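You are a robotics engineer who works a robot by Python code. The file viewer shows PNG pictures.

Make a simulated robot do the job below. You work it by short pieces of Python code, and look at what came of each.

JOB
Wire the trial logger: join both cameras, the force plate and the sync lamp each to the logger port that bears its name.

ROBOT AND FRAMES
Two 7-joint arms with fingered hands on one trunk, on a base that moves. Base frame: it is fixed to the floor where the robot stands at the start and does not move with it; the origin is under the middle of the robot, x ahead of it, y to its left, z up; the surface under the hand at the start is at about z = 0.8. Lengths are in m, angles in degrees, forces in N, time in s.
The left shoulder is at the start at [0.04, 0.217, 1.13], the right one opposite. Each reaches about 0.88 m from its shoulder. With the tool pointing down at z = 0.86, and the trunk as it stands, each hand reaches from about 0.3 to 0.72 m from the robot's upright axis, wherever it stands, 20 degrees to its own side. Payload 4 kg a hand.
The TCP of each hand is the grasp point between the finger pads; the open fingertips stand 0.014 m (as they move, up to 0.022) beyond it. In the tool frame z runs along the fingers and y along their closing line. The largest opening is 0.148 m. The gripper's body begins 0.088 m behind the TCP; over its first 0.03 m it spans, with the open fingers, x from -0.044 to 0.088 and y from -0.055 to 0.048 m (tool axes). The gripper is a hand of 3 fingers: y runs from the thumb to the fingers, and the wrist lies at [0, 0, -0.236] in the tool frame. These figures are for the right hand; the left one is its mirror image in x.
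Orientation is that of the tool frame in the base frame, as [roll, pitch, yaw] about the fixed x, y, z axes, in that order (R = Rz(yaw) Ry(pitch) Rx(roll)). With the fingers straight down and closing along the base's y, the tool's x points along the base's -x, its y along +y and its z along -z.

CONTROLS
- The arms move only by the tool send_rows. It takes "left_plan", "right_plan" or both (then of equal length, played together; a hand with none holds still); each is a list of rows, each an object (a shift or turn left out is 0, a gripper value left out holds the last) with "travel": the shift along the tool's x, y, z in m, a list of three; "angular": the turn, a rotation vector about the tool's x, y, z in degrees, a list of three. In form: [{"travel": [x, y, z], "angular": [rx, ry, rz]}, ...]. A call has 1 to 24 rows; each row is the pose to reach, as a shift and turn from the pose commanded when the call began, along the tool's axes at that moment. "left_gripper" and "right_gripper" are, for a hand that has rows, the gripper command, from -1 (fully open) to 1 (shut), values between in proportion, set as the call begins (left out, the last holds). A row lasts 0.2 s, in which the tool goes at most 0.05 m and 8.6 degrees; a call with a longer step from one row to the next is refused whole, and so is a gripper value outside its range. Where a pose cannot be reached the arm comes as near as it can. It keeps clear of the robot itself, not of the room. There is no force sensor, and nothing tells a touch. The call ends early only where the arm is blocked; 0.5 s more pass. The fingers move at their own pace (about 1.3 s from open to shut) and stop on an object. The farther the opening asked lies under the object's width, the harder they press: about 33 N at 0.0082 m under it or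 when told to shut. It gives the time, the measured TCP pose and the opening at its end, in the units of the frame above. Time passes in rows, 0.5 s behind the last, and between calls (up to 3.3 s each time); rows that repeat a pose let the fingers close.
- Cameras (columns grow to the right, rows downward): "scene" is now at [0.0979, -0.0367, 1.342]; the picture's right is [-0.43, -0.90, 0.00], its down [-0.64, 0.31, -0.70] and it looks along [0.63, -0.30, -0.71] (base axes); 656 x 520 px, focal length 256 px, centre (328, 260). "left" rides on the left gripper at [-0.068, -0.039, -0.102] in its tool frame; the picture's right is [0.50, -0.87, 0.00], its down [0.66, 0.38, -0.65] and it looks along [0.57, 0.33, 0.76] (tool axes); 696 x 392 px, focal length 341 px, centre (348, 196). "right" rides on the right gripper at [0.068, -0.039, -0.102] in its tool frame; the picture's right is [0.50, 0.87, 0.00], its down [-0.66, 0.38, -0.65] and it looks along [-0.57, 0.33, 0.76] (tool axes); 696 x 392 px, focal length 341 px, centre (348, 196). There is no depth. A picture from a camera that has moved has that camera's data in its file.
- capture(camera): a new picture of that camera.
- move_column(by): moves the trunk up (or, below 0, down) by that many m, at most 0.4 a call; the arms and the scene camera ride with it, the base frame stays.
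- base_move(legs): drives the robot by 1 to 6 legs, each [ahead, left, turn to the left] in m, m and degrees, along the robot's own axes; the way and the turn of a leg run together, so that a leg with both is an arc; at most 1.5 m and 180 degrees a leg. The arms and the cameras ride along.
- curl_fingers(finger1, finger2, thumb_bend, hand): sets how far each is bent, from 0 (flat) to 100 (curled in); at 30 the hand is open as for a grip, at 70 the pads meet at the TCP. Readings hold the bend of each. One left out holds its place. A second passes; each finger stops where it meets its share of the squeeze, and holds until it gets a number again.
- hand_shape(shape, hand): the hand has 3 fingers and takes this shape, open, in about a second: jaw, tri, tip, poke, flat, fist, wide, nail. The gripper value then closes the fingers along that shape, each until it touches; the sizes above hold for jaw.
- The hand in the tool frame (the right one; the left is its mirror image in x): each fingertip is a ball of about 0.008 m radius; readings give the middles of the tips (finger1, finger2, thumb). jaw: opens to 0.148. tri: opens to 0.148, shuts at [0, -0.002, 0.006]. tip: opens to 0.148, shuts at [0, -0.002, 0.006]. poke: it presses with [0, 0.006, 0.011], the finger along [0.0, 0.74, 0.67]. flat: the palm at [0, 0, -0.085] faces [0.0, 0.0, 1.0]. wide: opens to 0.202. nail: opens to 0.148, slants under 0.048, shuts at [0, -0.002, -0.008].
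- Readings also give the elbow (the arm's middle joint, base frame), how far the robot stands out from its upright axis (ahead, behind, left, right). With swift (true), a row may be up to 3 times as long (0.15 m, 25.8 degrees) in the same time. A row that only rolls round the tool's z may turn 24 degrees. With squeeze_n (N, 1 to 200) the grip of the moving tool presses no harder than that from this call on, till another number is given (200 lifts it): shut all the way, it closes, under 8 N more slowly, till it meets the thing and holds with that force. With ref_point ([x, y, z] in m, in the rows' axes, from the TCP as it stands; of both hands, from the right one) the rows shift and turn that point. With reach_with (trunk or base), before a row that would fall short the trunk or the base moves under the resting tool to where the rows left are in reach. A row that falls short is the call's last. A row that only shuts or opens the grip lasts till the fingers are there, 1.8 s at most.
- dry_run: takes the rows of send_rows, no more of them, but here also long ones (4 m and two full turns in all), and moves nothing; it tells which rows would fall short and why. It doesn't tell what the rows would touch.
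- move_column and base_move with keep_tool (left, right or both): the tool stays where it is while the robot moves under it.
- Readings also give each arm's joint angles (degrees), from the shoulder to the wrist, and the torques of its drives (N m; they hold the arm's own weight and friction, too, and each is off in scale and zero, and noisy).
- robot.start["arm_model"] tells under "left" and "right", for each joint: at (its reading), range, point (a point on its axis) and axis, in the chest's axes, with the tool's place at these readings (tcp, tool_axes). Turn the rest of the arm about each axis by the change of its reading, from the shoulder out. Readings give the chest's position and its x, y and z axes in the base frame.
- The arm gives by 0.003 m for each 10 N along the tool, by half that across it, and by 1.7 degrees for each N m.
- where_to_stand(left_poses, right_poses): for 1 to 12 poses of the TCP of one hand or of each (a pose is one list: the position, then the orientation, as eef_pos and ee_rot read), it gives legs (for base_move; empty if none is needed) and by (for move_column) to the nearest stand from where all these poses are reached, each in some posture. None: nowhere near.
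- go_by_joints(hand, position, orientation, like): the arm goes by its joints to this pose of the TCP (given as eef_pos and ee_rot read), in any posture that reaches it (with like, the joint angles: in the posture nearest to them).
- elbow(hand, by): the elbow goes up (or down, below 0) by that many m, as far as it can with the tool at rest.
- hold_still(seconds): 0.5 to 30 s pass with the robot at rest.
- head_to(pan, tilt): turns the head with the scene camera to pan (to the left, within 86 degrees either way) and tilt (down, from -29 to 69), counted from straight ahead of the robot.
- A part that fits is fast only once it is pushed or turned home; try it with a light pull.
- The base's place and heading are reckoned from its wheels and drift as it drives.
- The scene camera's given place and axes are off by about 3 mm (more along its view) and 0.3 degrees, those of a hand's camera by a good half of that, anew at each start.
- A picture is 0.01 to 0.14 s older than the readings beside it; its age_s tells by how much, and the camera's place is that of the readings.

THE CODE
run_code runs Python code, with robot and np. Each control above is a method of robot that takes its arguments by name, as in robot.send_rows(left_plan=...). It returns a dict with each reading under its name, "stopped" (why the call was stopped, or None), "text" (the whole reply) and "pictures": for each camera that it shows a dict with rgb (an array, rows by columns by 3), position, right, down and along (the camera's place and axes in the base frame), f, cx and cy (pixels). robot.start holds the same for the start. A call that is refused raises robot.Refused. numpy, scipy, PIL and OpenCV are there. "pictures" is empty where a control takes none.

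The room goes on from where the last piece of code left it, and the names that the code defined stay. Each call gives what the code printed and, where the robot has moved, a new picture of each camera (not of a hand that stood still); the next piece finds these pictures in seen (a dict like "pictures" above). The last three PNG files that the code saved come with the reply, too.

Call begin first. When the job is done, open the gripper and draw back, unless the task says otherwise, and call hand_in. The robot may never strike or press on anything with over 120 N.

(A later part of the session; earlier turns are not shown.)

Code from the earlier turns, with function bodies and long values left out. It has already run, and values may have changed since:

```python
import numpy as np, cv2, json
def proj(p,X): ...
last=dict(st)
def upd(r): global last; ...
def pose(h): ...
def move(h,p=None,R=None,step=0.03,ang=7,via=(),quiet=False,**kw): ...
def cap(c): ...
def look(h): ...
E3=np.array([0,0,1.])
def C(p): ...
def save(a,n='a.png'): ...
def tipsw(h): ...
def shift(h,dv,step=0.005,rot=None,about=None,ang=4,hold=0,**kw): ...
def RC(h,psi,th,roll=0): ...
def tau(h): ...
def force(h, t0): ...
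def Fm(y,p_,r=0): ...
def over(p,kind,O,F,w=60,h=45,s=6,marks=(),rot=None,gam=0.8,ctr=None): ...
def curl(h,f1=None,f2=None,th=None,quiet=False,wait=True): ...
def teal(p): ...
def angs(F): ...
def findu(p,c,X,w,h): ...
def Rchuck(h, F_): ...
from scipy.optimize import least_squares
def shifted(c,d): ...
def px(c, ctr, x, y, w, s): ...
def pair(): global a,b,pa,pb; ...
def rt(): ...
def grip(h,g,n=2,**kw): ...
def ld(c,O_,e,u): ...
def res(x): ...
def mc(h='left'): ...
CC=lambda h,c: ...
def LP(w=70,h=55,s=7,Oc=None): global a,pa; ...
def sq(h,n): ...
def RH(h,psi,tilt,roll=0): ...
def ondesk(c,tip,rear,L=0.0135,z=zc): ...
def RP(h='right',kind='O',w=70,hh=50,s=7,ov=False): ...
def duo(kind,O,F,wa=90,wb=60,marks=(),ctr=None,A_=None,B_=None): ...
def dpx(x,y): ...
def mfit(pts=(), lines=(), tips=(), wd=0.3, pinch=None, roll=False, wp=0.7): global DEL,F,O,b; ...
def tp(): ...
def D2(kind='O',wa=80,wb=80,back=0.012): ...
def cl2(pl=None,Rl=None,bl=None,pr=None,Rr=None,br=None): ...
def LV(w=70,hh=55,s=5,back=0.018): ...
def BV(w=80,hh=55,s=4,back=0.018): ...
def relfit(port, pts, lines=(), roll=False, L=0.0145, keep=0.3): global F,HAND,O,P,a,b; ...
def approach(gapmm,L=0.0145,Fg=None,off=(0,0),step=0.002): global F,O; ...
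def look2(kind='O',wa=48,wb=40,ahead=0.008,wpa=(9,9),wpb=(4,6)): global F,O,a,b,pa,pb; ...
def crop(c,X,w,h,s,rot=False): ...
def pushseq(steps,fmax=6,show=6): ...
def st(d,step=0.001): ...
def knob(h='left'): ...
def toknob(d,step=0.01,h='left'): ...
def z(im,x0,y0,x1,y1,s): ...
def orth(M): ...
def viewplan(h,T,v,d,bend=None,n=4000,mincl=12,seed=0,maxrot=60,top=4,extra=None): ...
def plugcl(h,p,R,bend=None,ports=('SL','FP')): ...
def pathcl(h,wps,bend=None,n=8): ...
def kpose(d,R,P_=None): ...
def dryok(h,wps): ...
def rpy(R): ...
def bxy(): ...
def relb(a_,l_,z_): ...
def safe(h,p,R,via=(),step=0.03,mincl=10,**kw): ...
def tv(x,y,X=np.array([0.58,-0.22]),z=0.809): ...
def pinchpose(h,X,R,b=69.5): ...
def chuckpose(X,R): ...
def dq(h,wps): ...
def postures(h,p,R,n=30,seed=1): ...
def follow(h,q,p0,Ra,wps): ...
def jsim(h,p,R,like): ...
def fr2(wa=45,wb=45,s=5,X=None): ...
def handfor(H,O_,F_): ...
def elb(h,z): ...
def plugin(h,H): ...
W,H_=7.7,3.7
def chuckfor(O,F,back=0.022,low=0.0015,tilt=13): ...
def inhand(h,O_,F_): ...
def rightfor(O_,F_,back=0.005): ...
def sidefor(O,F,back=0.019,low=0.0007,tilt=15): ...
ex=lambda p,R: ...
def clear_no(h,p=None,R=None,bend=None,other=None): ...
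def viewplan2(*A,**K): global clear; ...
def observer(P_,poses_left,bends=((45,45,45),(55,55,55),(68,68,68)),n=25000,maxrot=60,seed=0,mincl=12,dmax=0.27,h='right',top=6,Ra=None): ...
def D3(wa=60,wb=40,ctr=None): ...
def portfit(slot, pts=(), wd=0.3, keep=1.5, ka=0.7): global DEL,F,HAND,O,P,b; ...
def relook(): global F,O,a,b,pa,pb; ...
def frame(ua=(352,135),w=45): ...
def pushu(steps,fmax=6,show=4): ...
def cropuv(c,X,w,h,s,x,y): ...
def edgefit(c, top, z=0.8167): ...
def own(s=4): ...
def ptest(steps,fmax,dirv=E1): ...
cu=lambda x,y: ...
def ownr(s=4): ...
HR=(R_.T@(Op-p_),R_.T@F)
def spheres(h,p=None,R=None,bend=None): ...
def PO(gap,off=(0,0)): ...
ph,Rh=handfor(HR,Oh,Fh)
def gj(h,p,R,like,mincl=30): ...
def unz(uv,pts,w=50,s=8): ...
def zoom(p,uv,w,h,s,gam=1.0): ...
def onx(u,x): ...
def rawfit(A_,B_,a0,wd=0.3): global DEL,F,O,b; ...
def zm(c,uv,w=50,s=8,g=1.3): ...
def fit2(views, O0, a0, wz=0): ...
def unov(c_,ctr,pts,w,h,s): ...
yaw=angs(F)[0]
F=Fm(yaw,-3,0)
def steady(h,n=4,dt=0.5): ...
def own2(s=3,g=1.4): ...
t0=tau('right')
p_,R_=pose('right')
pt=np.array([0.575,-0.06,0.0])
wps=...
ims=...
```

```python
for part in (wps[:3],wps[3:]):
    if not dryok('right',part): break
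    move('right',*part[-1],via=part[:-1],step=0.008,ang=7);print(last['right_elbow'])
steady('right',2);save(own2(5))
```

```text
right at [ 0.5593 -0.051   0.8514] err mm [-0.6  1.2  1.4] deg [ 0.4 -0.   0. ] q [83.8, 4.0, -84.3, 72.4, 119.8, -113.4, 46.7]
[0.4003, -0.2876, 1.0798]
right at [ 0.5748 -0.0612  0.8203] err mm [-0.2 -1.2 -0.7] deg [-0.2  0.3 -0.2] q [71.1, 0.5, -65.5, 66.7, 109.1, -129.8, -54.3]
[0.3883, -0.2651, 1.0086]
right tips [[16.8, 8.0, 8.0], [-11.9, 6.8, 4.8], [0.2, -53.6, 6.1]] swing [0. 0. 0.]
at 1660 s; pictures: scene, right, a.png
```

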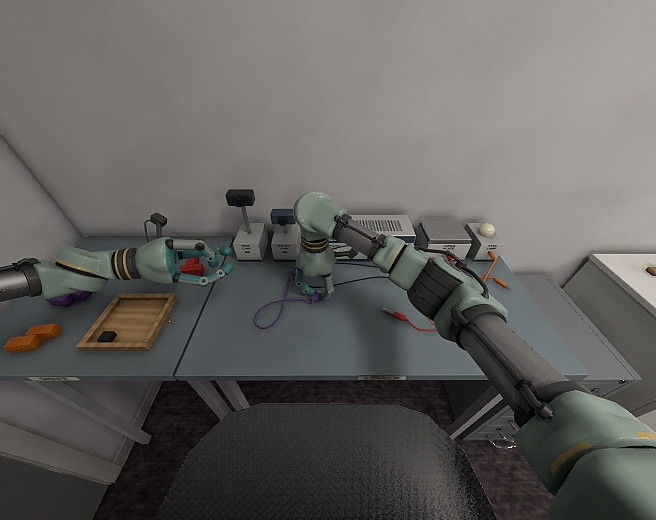

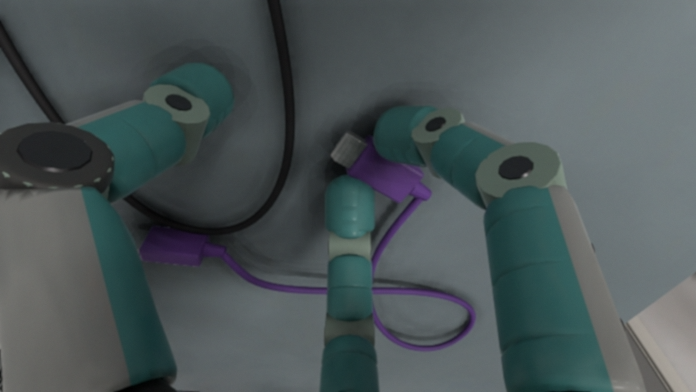

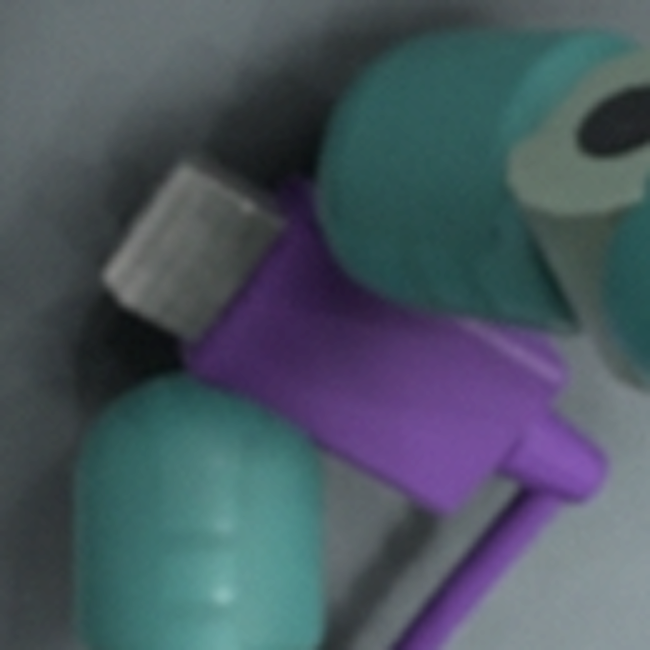

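```python
ims=[]
for n in (14,22,33,50):
    sq('right',n);print(n,end=' ');sw=steady('right',5);ims.append(own2())
    if sw>2.5: break
save(np.hstack(ims))
```

```text
14 right tips [[11.7, 8.0, 5.5], [-14.1, 10.2, 6.2], [0.2, -53.6, 6.1]] swing [3.6 4.8 0. ]
at 1663 s; pictures: scene, a.png
```

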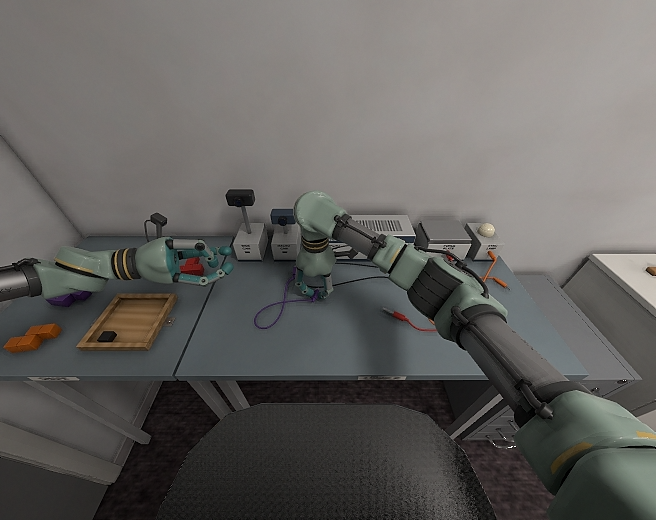

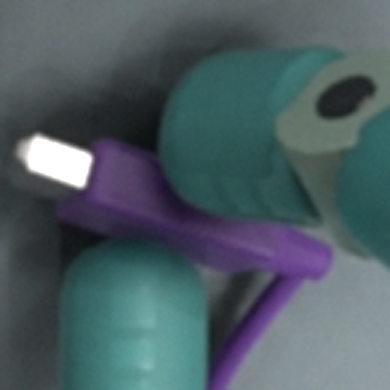

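```python
ims=[]
for k in range(4):
    r=upd(robot.hold_still(seconds=0.5));print(np.round(np.array(r['right_fingertips'][:2])*1e3,1).tolist());ims.append(own2())
save(np.hstack(ims))
```

```text
[[12.6, 7.3, 6.3], [-14.9, 6.8, 7.0]]
[[12.6, 7.3, 6.3], [-14.9, 6.8, 7.0]]
[[12.6, 7.3, 6.3], [-14.9, 6.8, 7.0]]
[[12.6, 7.3, 6.3], [-14.9, 6.8, 7.0]]
at 1665 s; pictures: scene, a.png
```

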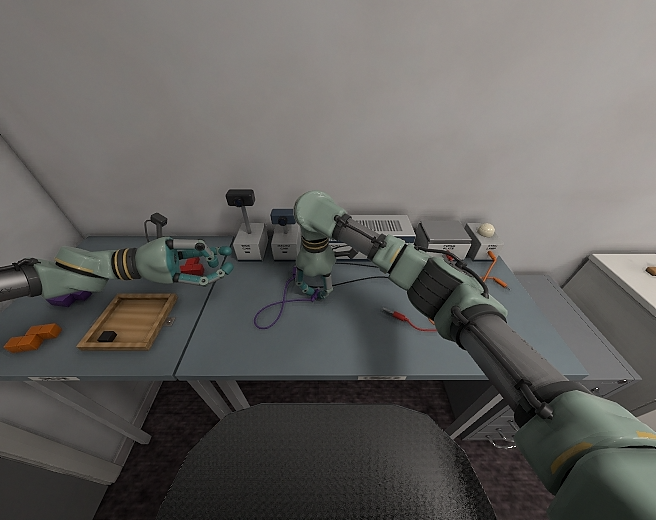

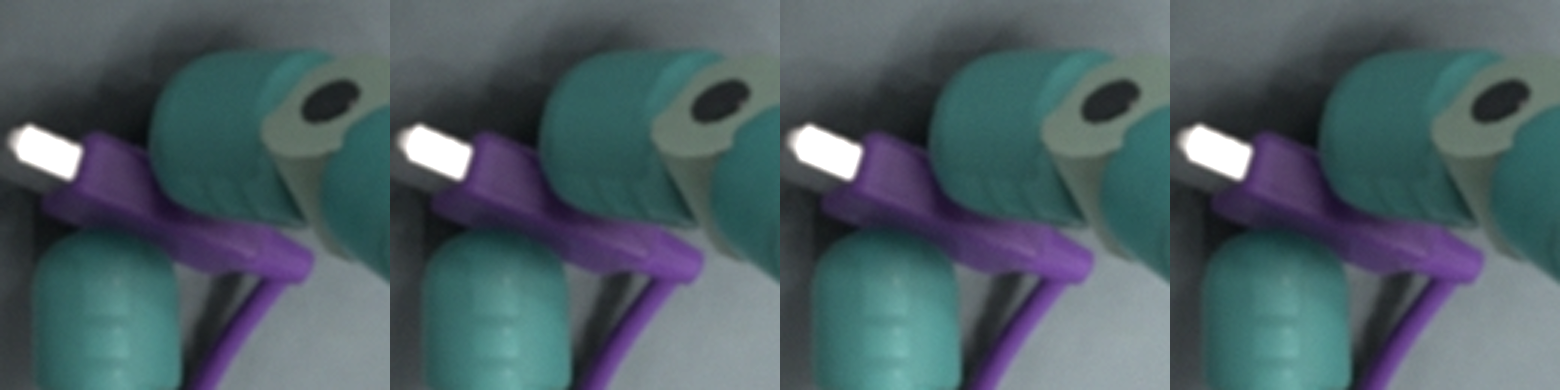

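```python
sq('right',8)
curl('right',58,None);i1=own2()
curl('right',None,60);i2=own2()
shift('right',[0,0,0.02],step=0.008);i3=own2()
save(np.hstack([i1,i2,i3]))
```

```text
bend [57.0, 66.0, 45.0] tips [[28.3, 15.9, 6.2], [-12.0, 7.7, 5.4], [0.2, -53.6, 6.1]]
bend [57.0, 60.0, 45.0] tips [[28.3, 15.9, 6.2], [-22.8, 13.5, 5.4], [0.2, -53.6, 6.1]]
at 1671 s; pictures: scene, right, a.png
```

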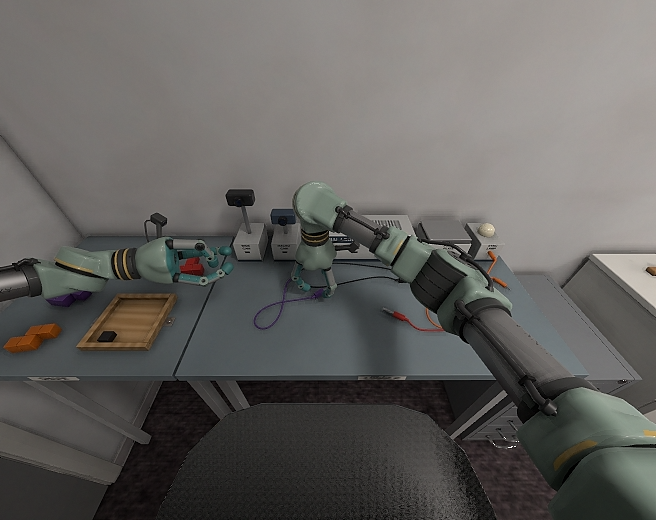

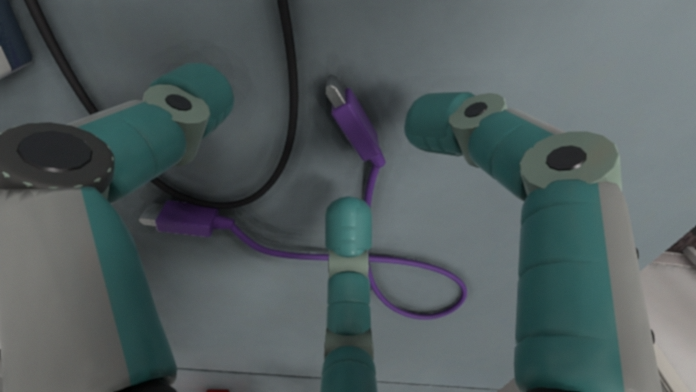

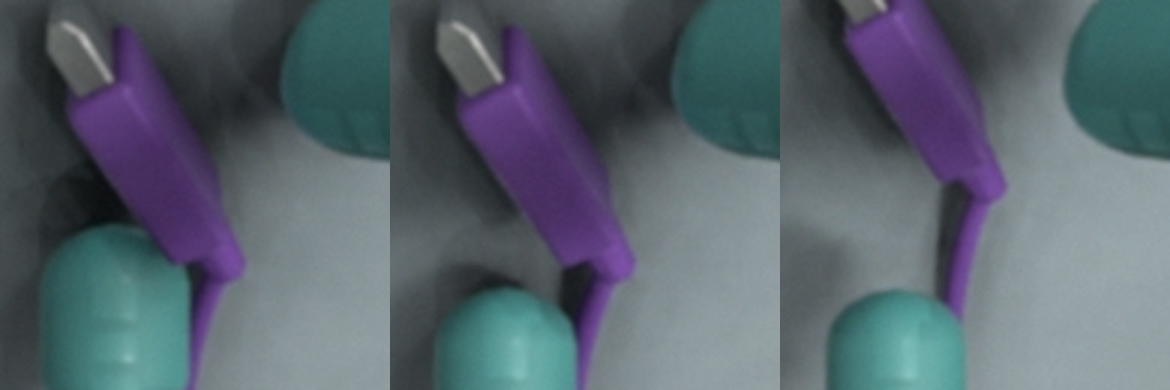

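```python
cr=C(look('right'));UV=np.array([352,125]);save(zm(cr,UV,w=50,s=8,g=1.8))
```

```text
at 1671 s; pictures: scene, a.png
```

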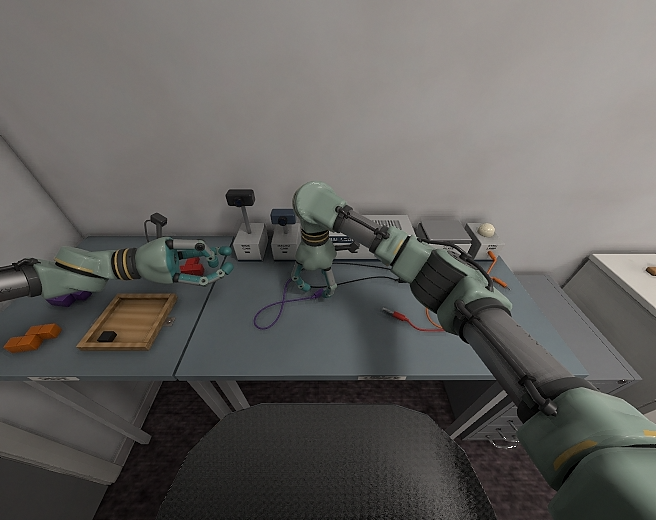

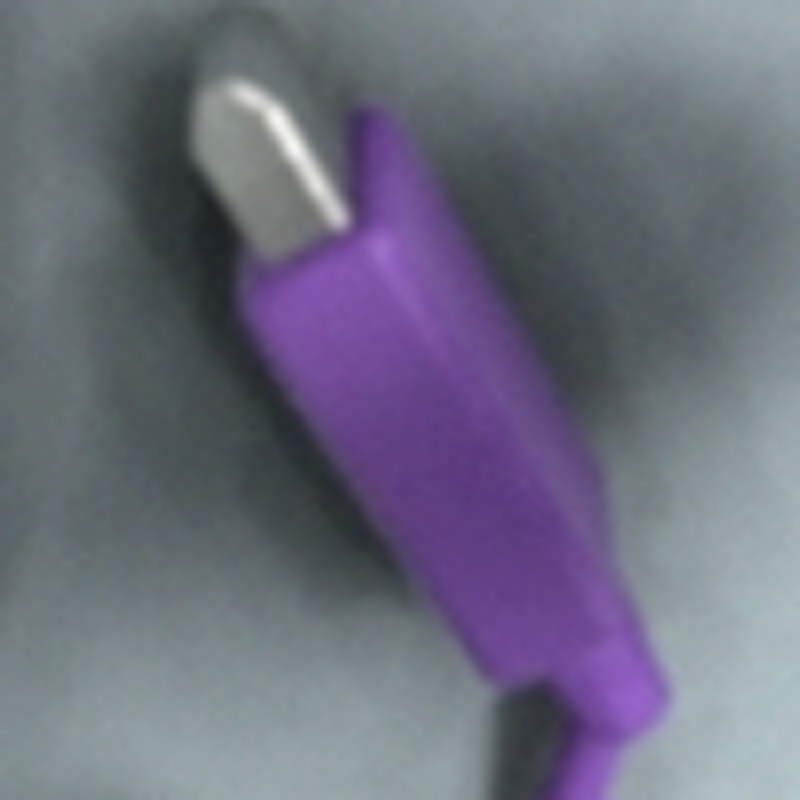

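```python
O,F=edgefit(cr,unz(UV,[(238,300),(378,235),(490,692),(615,625)]));yaw=angs(F)[0];print(O,yaw)
R=RC('right',yaw,0);pp=pinchpose('right',np.r_[(O-F[:,0]*0.013)[:2],0.8115],R,67)
curl('right',62,62,45,quiet=True)
move('right',pp+[0,0,0.022],R,step=0.008);move('right',pp,R,step=0.006)
sq('right',10);ims=[own2()]
for n in (65.5,67.3,69): curl('right',n,n)
ims.append(own2());shift('right',[0,0,0.012],step=0.004);ims.append(own2());steady('right',2)
save(np.hstack(ims))
```

```text
len 27.4 width 8.0
[ 0.5798 -0.0785  0.809 ] -50.87992133945165
right at [ 0.5761 -0.0732  0.8392] err mm [-0.2  0.1 -0.3] deg [-0.  -0.   0.3] q [75.9, 3.5, -71.2, 69.1, 114.2, -125.7, -23.8]
right at [ 0.5767 -0.0703  0.8177] err mm [0.4 3.  0.2] deg [-0.  -0.   0.4] q [72.6, 2.8, -69.4, 68.1, 110.2, -125.4, -25.6]
bend [65.0, 65.0, 45.0] tips [[14.6, 9.5, 5.9], [-15.0, 8.1, 5.9], [0.2, -53.6, 6.1]]
bend [67.0, 67.0, 45.0] tips [[12.7, 7.0, 6.7], [-11.6, 6.3, 6.8], [0.2, -53.6, 6.1]]
bend [68.0, 67.0, 45.0] tips [[10.4, 6.6, 6.9], [-9.7, 5.9, 6.7], [0.2, -53.6, 6.1]]
right tips [[10.4, 6.6, 6.9], [-9.7, 5.9, 6.7], [0.2, -53.6, 6.1]] swing [0. 0. 0.]
at 1683 s; pictures: scene, right, a.png
```

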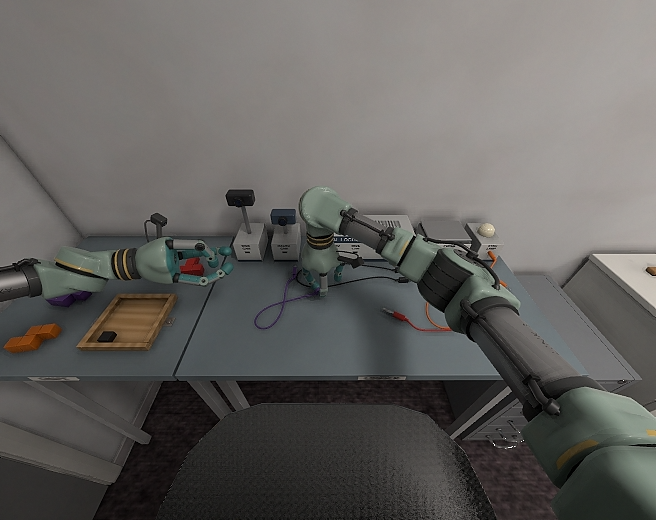

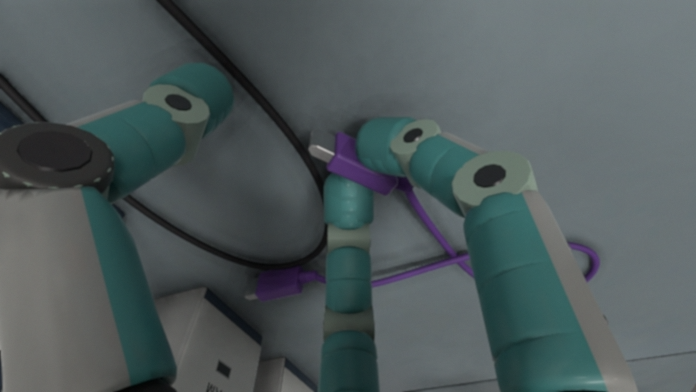

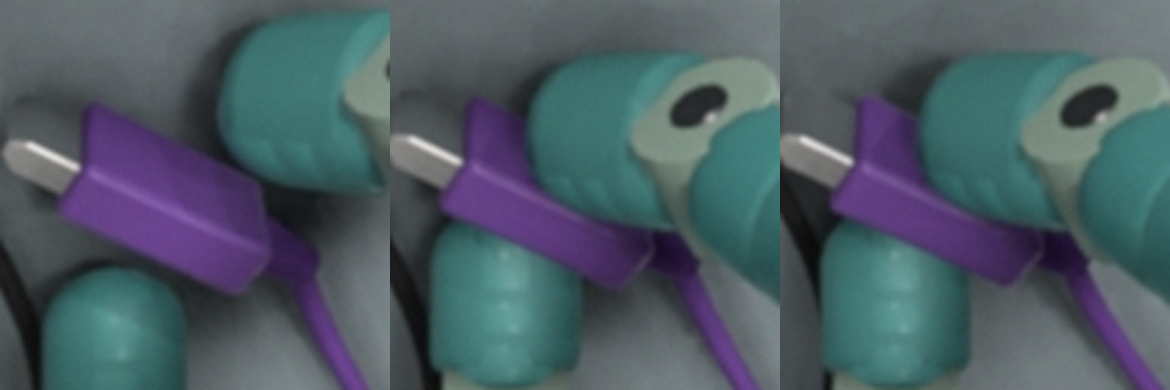

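```python
p_,R_=pose('right');zt=p_[2]-0.012
R2=RC('right',-158,0);p2=np.array([0.545,-0.045,p_[2]+0.004])
wps=[(p_+[0,0,0.004],R_),(p2,R2),(np.r_[p2[:2],zt+0.0005],R2)]
print(pathcl('right',wps))
if dryok('right',wps):
    move('right',*wps[-1],via=wps[:-1],step=0.005,ang=6)
    curl('right',66,66,quiet=True);i1=own2();curl('right',61,61,quiet=True);i2=own2()
    cr=C(look('right'));UV=np.array([365,160])
    save(np.hstack([i1,i2]),'b.png');save(zm(cr,UV,w=60,s=7,g=1.8))
```

```text
{'desk': -1, 'L1': 75, 'other': 86}
right at [ 0.5438 -0.0431  0.8197] err mm [-1.2  1.9  1.4] deg [ 0.4 -0.1 -0.6] q [83.0, 4.3, -89.6, 75.9, 116.7, -106.1, 83.7]
at 1693 s; pictures: scene, right, b.png, a.png
```

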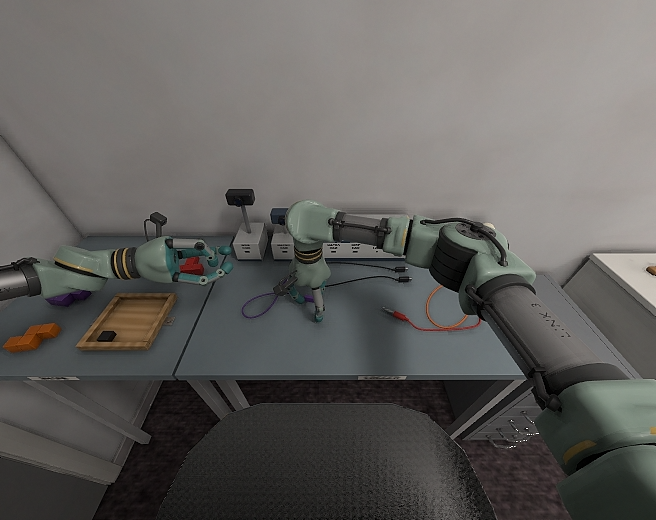

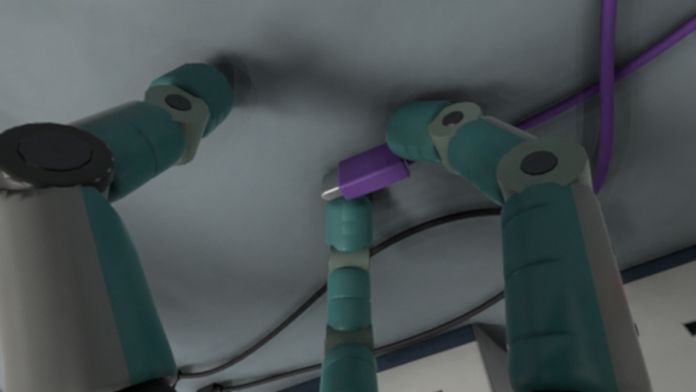

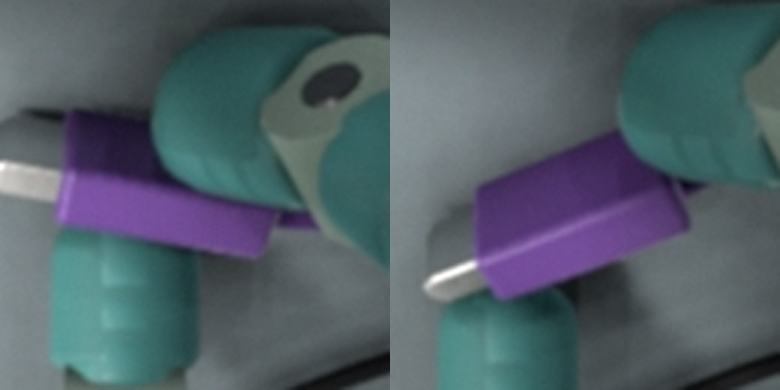

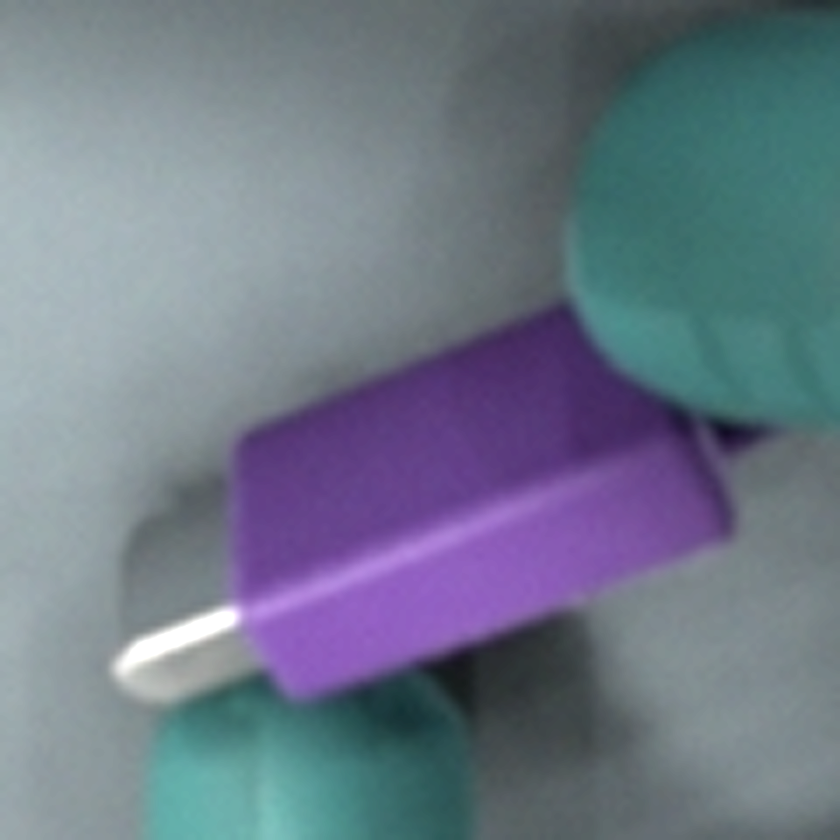

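```python
shift('right',[0,0,0.025],step=0.008)
cr=C(look('right'));X=np.r_[p2[:2],0.81];UV=np.round(proj(cr,X)).astype(int);save(zm(cr,UV,w=60,s=7,g=1.8))
```

```text
at 1694 s; pictures: scene, right, a.png
```

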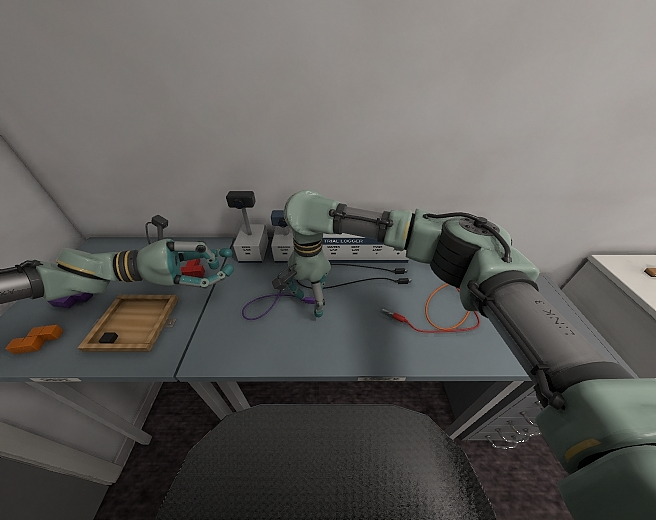

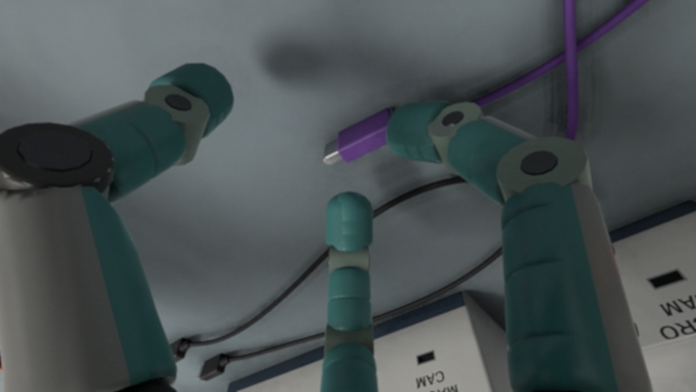

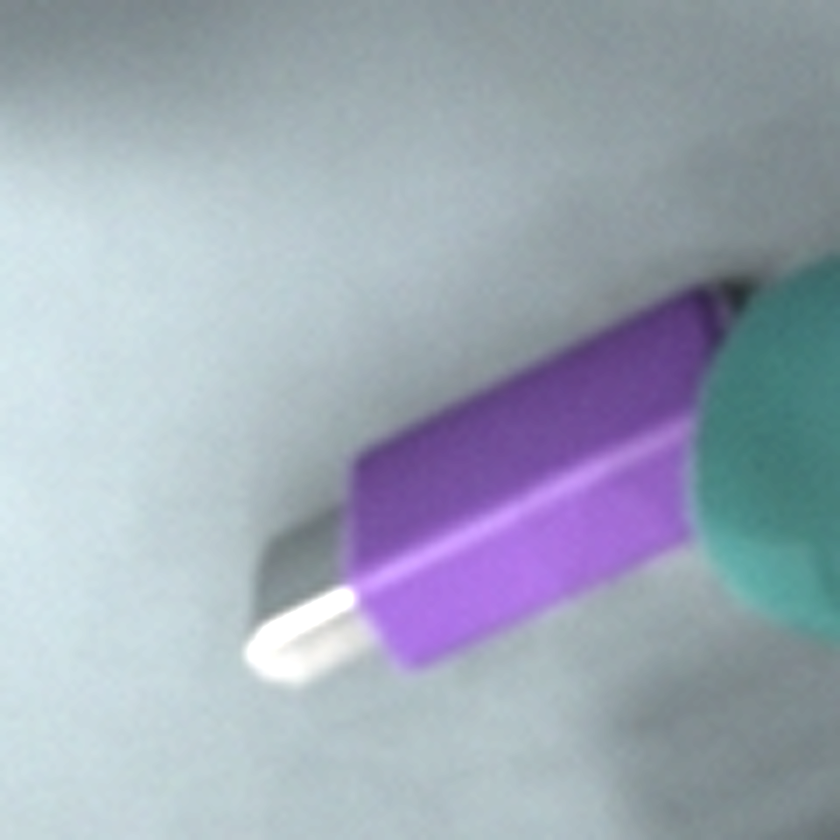

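```python
def edge1(c_,pts,O0,y0):
    def res(x):
        O_=np.array([x[0],x[1],0.809]);F_=Fm(x[2],0,-90)
        return np.concatenate([proj(c_,O_+F_@np.array(X)*1e-3)-u for u,X in pts])
    s_=least_squares(res,[O0[0],O0[1],y0],x_scale=[1e-3,1e-3,1]);x=s_.x;print('edge1',np.round(x,4),'res',np.round(s_.fun,1));return np.array([x[0],x[1],0.809]),Fm(x[2],0,-90)
O,F=edge1(cr,list(zip(unz(UV,[(352,588),(410,672),(352,462),(708,283)],60,7),[(-.3,-W,-H_),(-.3,-W,H_),(-.3,W,-H_),(-27.7,W,-H_)])),X,-100)
yaw=angs(F)[0];R=RC('right',yaw+180,48);pp=pinchpose('right',O-F[:,0]*0.005+E3*0.0015,R,68)
pre=pp+[0,-0.02,0.09]
for q,m,el in postures('right',pre,R):
    print(np.round(q),round(m),np.round(el,2),'| pick',follow('right',q,pre,R,[(pp,R)])[1:],'| roll',(lambda r:(np.round(r[0]),r[1:]))(follow('right',q,pre,R,[(pp,R),(pp+[0,0,0.07],R),(ph,Rh)])))
print(last['right_joint angles'])
```

```text
edge1 [  0.5512  -0.0553 -98.4309] res [-0.1 -0.2 -0.2 -0.7  0.4  0.7 -0.2  0.1]
[  95.   32. -107.   97.  128.  -36.  154.] 18 [ 0.35 -0.46  1.14] | pick (np.float64(0.0), 19, np.float64(1.074)) | roll (array([ 61.,  42., -91., 100.,  45.,  18., 100.]), (np.float64(0.0), 14, np.float64(0.976)))
[ 80.  33. -85.  97. -93.  53. -40.] 47 [ 0.34 -0.46  1.07] | pick (np.float64(0.0), 48, np.float64(1.006)) | roll (array([  67.,   41., -101.,  100., -110.,  -24.,  -80.]), (np.float64(0.0), 34, np.float64(0.914)))
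[  46.   10.  -23.   97.  106. -118. -172.] 0 [ 0.31 -0.33  0.89] | pick (np.float64(0.186), 0, np.float64(0.858)) | roll (array([  42.,   -1.,  -12.,  144.,  124., -164., -172.]), (np.float64(2.598), 0, np.float64(0.843)))
[ 117.   17. -147.   97. -141.  -24.   73.] 0 [ 0.36 -0.37  1.26] | pick (np.float64(0.0), 0, np.float64(1.184)) | roll (array([  67.,   41., -101.,  100., -110.,  -24.,  -80.]), (np.float64(0.0), 0, np.float64(0.914)))
[84.2, 4.3, -87.8, 76.2, 118.8, -108.9, 85.1]
at 1694 s; pictures: none, as the robot has not moved
```

```python
p_,R_=pose('right');safe('right',p_+[-0.02,-0.06,0.11],R_,step=0.025)
pre=pp+[0,-0.06,0.15]
if gj('right',pre,R,[80,33,-85,97,-93,53,-40],mincl=25):
    sq('right',14);curl('right',62,62,20,quiet=True)
    print(safe('right',pp+[0,0,0.016],R,via=[(pp+[0,-0.01,0.06],R)],step=0.02,mincl=5));print(last['right_elbow'])
    cr=C(look('right'));UV=np.round(proj(cr,O-F[:,0]*0.012)).astype(int)
    save(np.hstack([zm(cr,UV,g=1.8),over(cr,'U',O,F,w=50,h=50,s=8,rot=False,ctr=O-F[:,0]*0.012)]))
```

```text
right at [ 0.5253 -0.101   0.9551] err mm [-0.8  3.2  1.4] deg [0. 0. 0.] q [98.6, 14.1, -87.8, 86.9, 136.1, -115.2, 90.0]
target q [ 84.  38. -78.  97. -90.  64. -46.] 0.0 min clear {'desk': 128, 'L1': 84, 'other': 156, 'MChead': 66, 'WChead': 137} elbow z 1.087
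right [ 0.5513 -0.1116  0.9684] [84.7, 38.0, -78.3, 98.7, -90.8, 64.1, -44.0] [0.3203, -0.4921, 1.0879] None
right at [ 0.5524 -0.0503  0.8359] err mm [0.2 0.7 1.1] deg [ 0.2 -0.4  0. ] q [71.5, 30.0, -83.1, 94.9, -100.5, 50.5, -39.5]
True
[0.3411, -0.4457, 1.0066]
at 1708 s; pictures: scene, right, a.png
```

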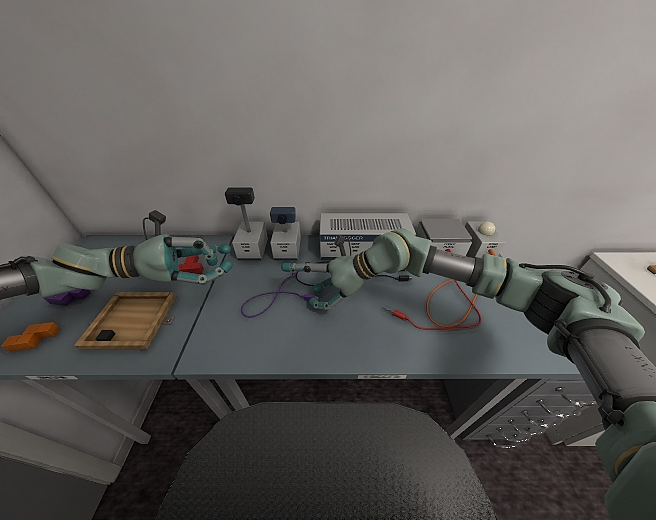

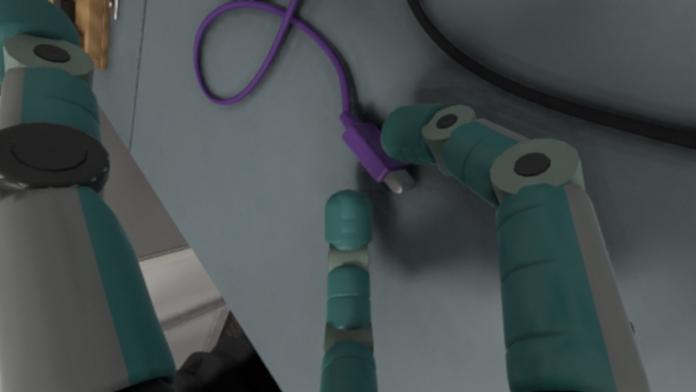

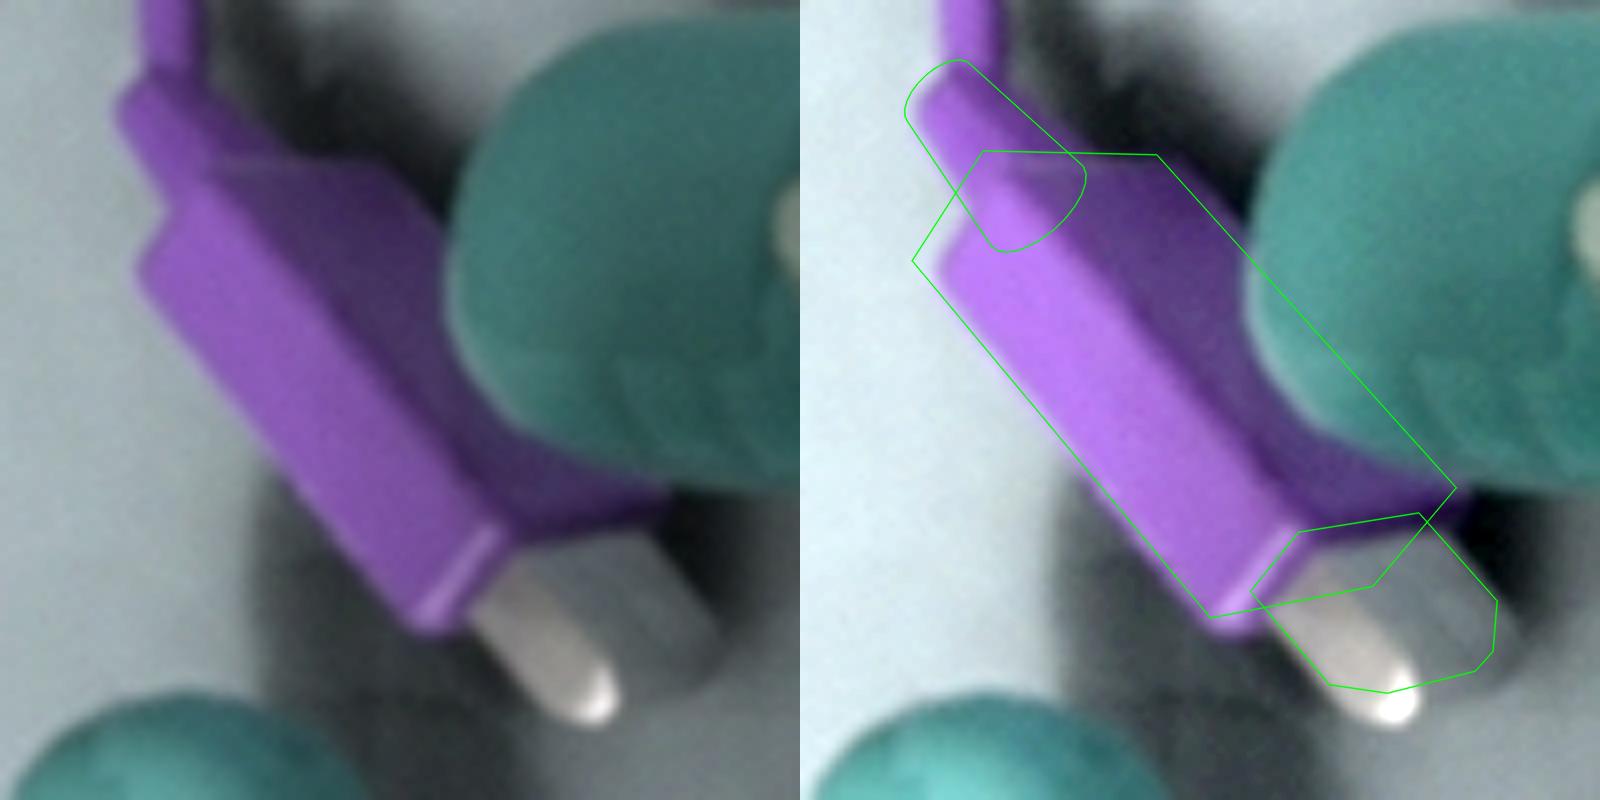

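```python
TOPX=[(-.3,-W,-H_),(-.3,-W,H_),(-27.7,-W,-H_),(-27.7,-W,H_),(-.3,W,H_),(-27.7,W,H_)]
def pickR(pts,back=0.0055,up=0.0015,UV_=None):
    global O,F,R,pp
    O,F=edge1(cr,[(u,X_) for u,X_ in zip(unz(UV,[p if p else (0,0) for p in pts]),TOPX) if pts[TOPX.index(X_)]],O,angs(F)[0])
    R=RC('right',angs(F)[0]+180,48);pp=pinchpose('right',O-F[:,0]*back+E3*up,R,67.5)
    curl('right',64.5,64.5,quiet=True)
    move('right',pp+[0,0,0.010],R,step=0.005,quiet=True);move('right',pp,R,step=0.004)
    ims=[ownr(3)]
    for n in (67,68.3,69.5):
        curl('right',n,n)
    ims.append(ownr(3));shift('right',[0,0,0.02],step=0.004);ims.append(ownr(3));steady('right',2)
    save(np.hstack(ims))
pickR([(420,638),(503,528),(135,272),(208,165),(672,495),(378,160)])
```

```text
edge1 [  0.551   -0.0562 -99.8154] res [ 0.8 -1.7  0.6  0.2  0.5 -0.8 -0.1  0.1 -1.3  1.2 -0.5  1.1]
right at [ 0.5526 -0.0514  0.8176] err mm [ 0.3 -0.2 -1.6] deg [-0.4 -0.2 -0.1] q [70.3, 29.8, -83.9, 94.6, -103.0, 49.0, -37.0]
bend [67.0, 67.0, 24.0] tips [[10.5, 5.8, 7.5], [-11.0, 4.5, 7.3], [-0.2, -99.8, -3.5]]
bend [68.0, 68.0, 24.0] tips [[10.0, 8.1, 6.4], [-10.8, 7.1, 6.2], [-0.2, -99.8, -3.5]]
bend [67.0, 68.0, 24.0] tips [[11.1, 3.7, 7.2], [-9.9, 4.8, 6.8], [-0.2, -99.8, -3.5]]
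right tips [[10.1, 7.0, 7.5], [-10.4, 7.2, 7.1], [-0.2, -99.8, -3.5]] swing [0. 0. 0.]
at 1720 s; pictures: scene, right, a.png
```

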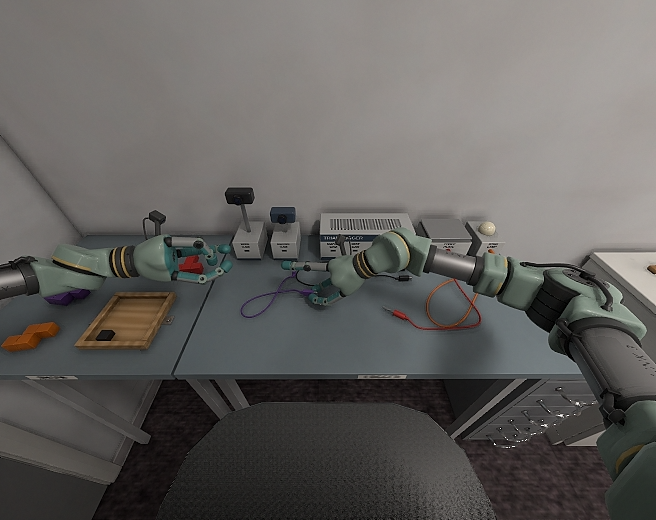

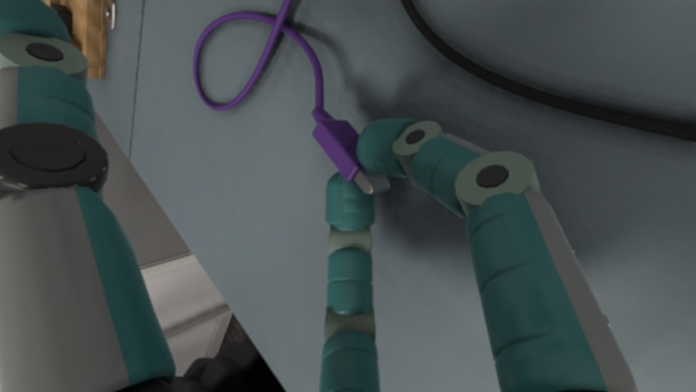

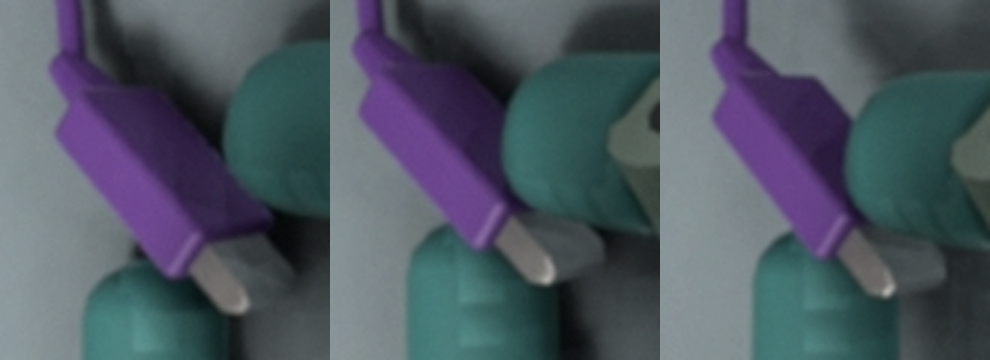

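```python
sq('right',11)
p_,R_=pose('right')
wps=[(p_+[0,0,0.05],R_),(ph,Rh)]
print(pathcl('right',wps),dq('right',wps))
move('right',ph,Rh,via=wps[:1],step=0.012,ang=5)
print(last['right_elbow']);steady('right',2)
curl('left',60,60,86)
O,F=plugin('right',HR)
pl,Rl=sidefor(O,F,back=0.020,low=0.001,tilt=12)
w1=(pl-F[:,0]*0.07+E3*0.04,Rl);w2=(pl-F[:,0]*0.045,Rl)
print(pathcl('left',[w1,w2]),dq('left',[w1,w2,(pl,Rl)]))
save(ownr(4))
```

```text
{'desk': 25, 'L1': 79, 'other': 97} ok
right at [ 0.5568 -0.086   0.891 ] err mm [1.1 1.3 1.3] deg [ 0.1  0.1 -0.1] q [56.8, 41.9, -83.1, 102.2, -140.6, -12.2, -61.2]
[0.2617, -0.5021, 0.9573]
right tips [[10.0, 4.5, 6.5], [-10.0, 4.2, 5.5], [-0.2, -99.8, -3.5]] swing [0. 0. 0.]
bend [60.0, 60.0, 89.0] tips [[-23.0, 12.9, 5.5], [23.5, 12.4, 5.9], [-0.9, 17.0, -17.6]]
{'desk': 70, 'WChead': 107, 'other': 33} ok
at 1730 s; pictures: scene, right, left, a.png
```

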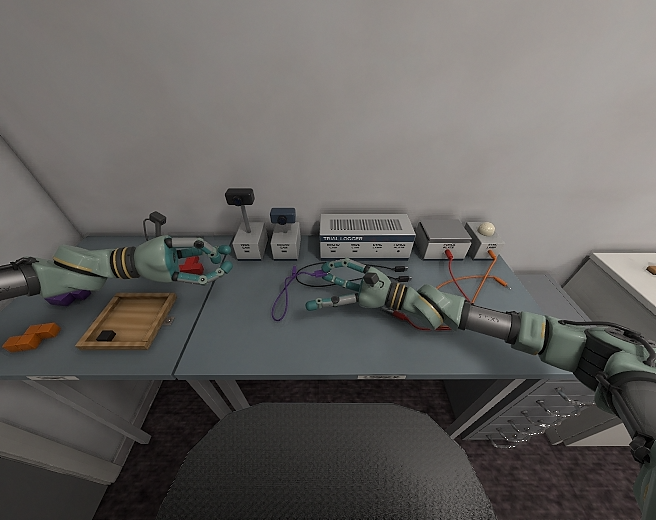

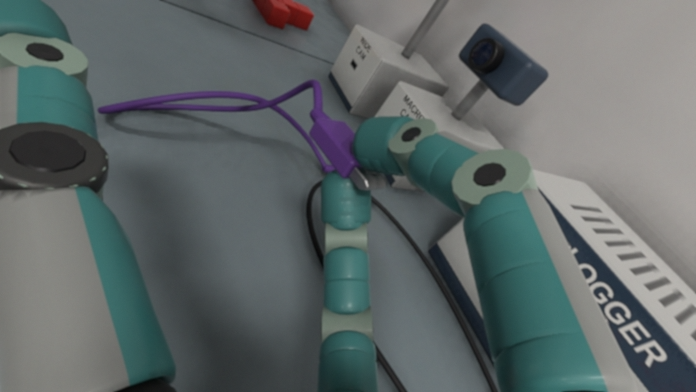

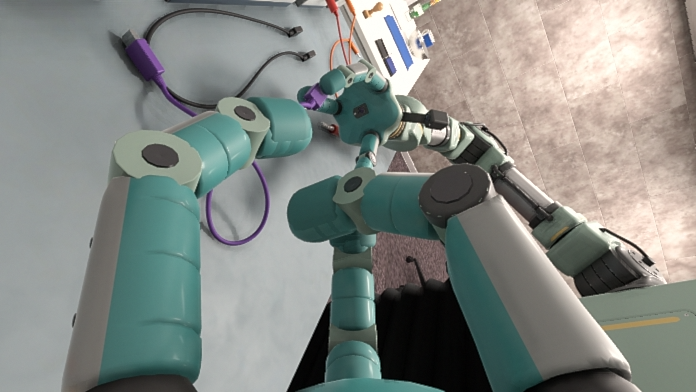

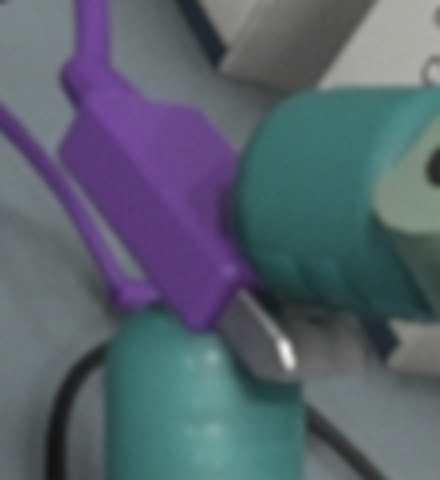

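```python
move('left',*w1,step=0.02,ang=5);print(last['left_elbow'])
if last['left_elbow'][2]<0.95: elb('left',1.01)
w2=(pl-F[:,0]*0.055+E3*0.01,Rl)
move('left',*w2,step=0.012);print(last['left_elbow'])
DEL=np.zeros(3)
pair();O,F=plugin('right',HR);D2('U',wa=80,wb=80,back=0.022)
```

```text
left at [0.5447 0.0052 0.9409] err mm [-0.7  1.1 -0.1] deg [-0.2 -0.2 -0.1] q [89.4, 55.1, -113.4, 107.1, 14.6, 24.0, -130.2]
[0.3345, 0.4332, 1.1029]
left at [ 0.549  -0.0108  0.9103] err mm [ 0.3 -0.2 -0.6] deg [-0.2 -0.2 -0.1] q [83.0, 52.3, -109.6, 104.3, 14.9, 22.9, -133.0]
[0.3415, 0.4188, 1.078]
at 1735 s; pictures: scene, left, a.png
```

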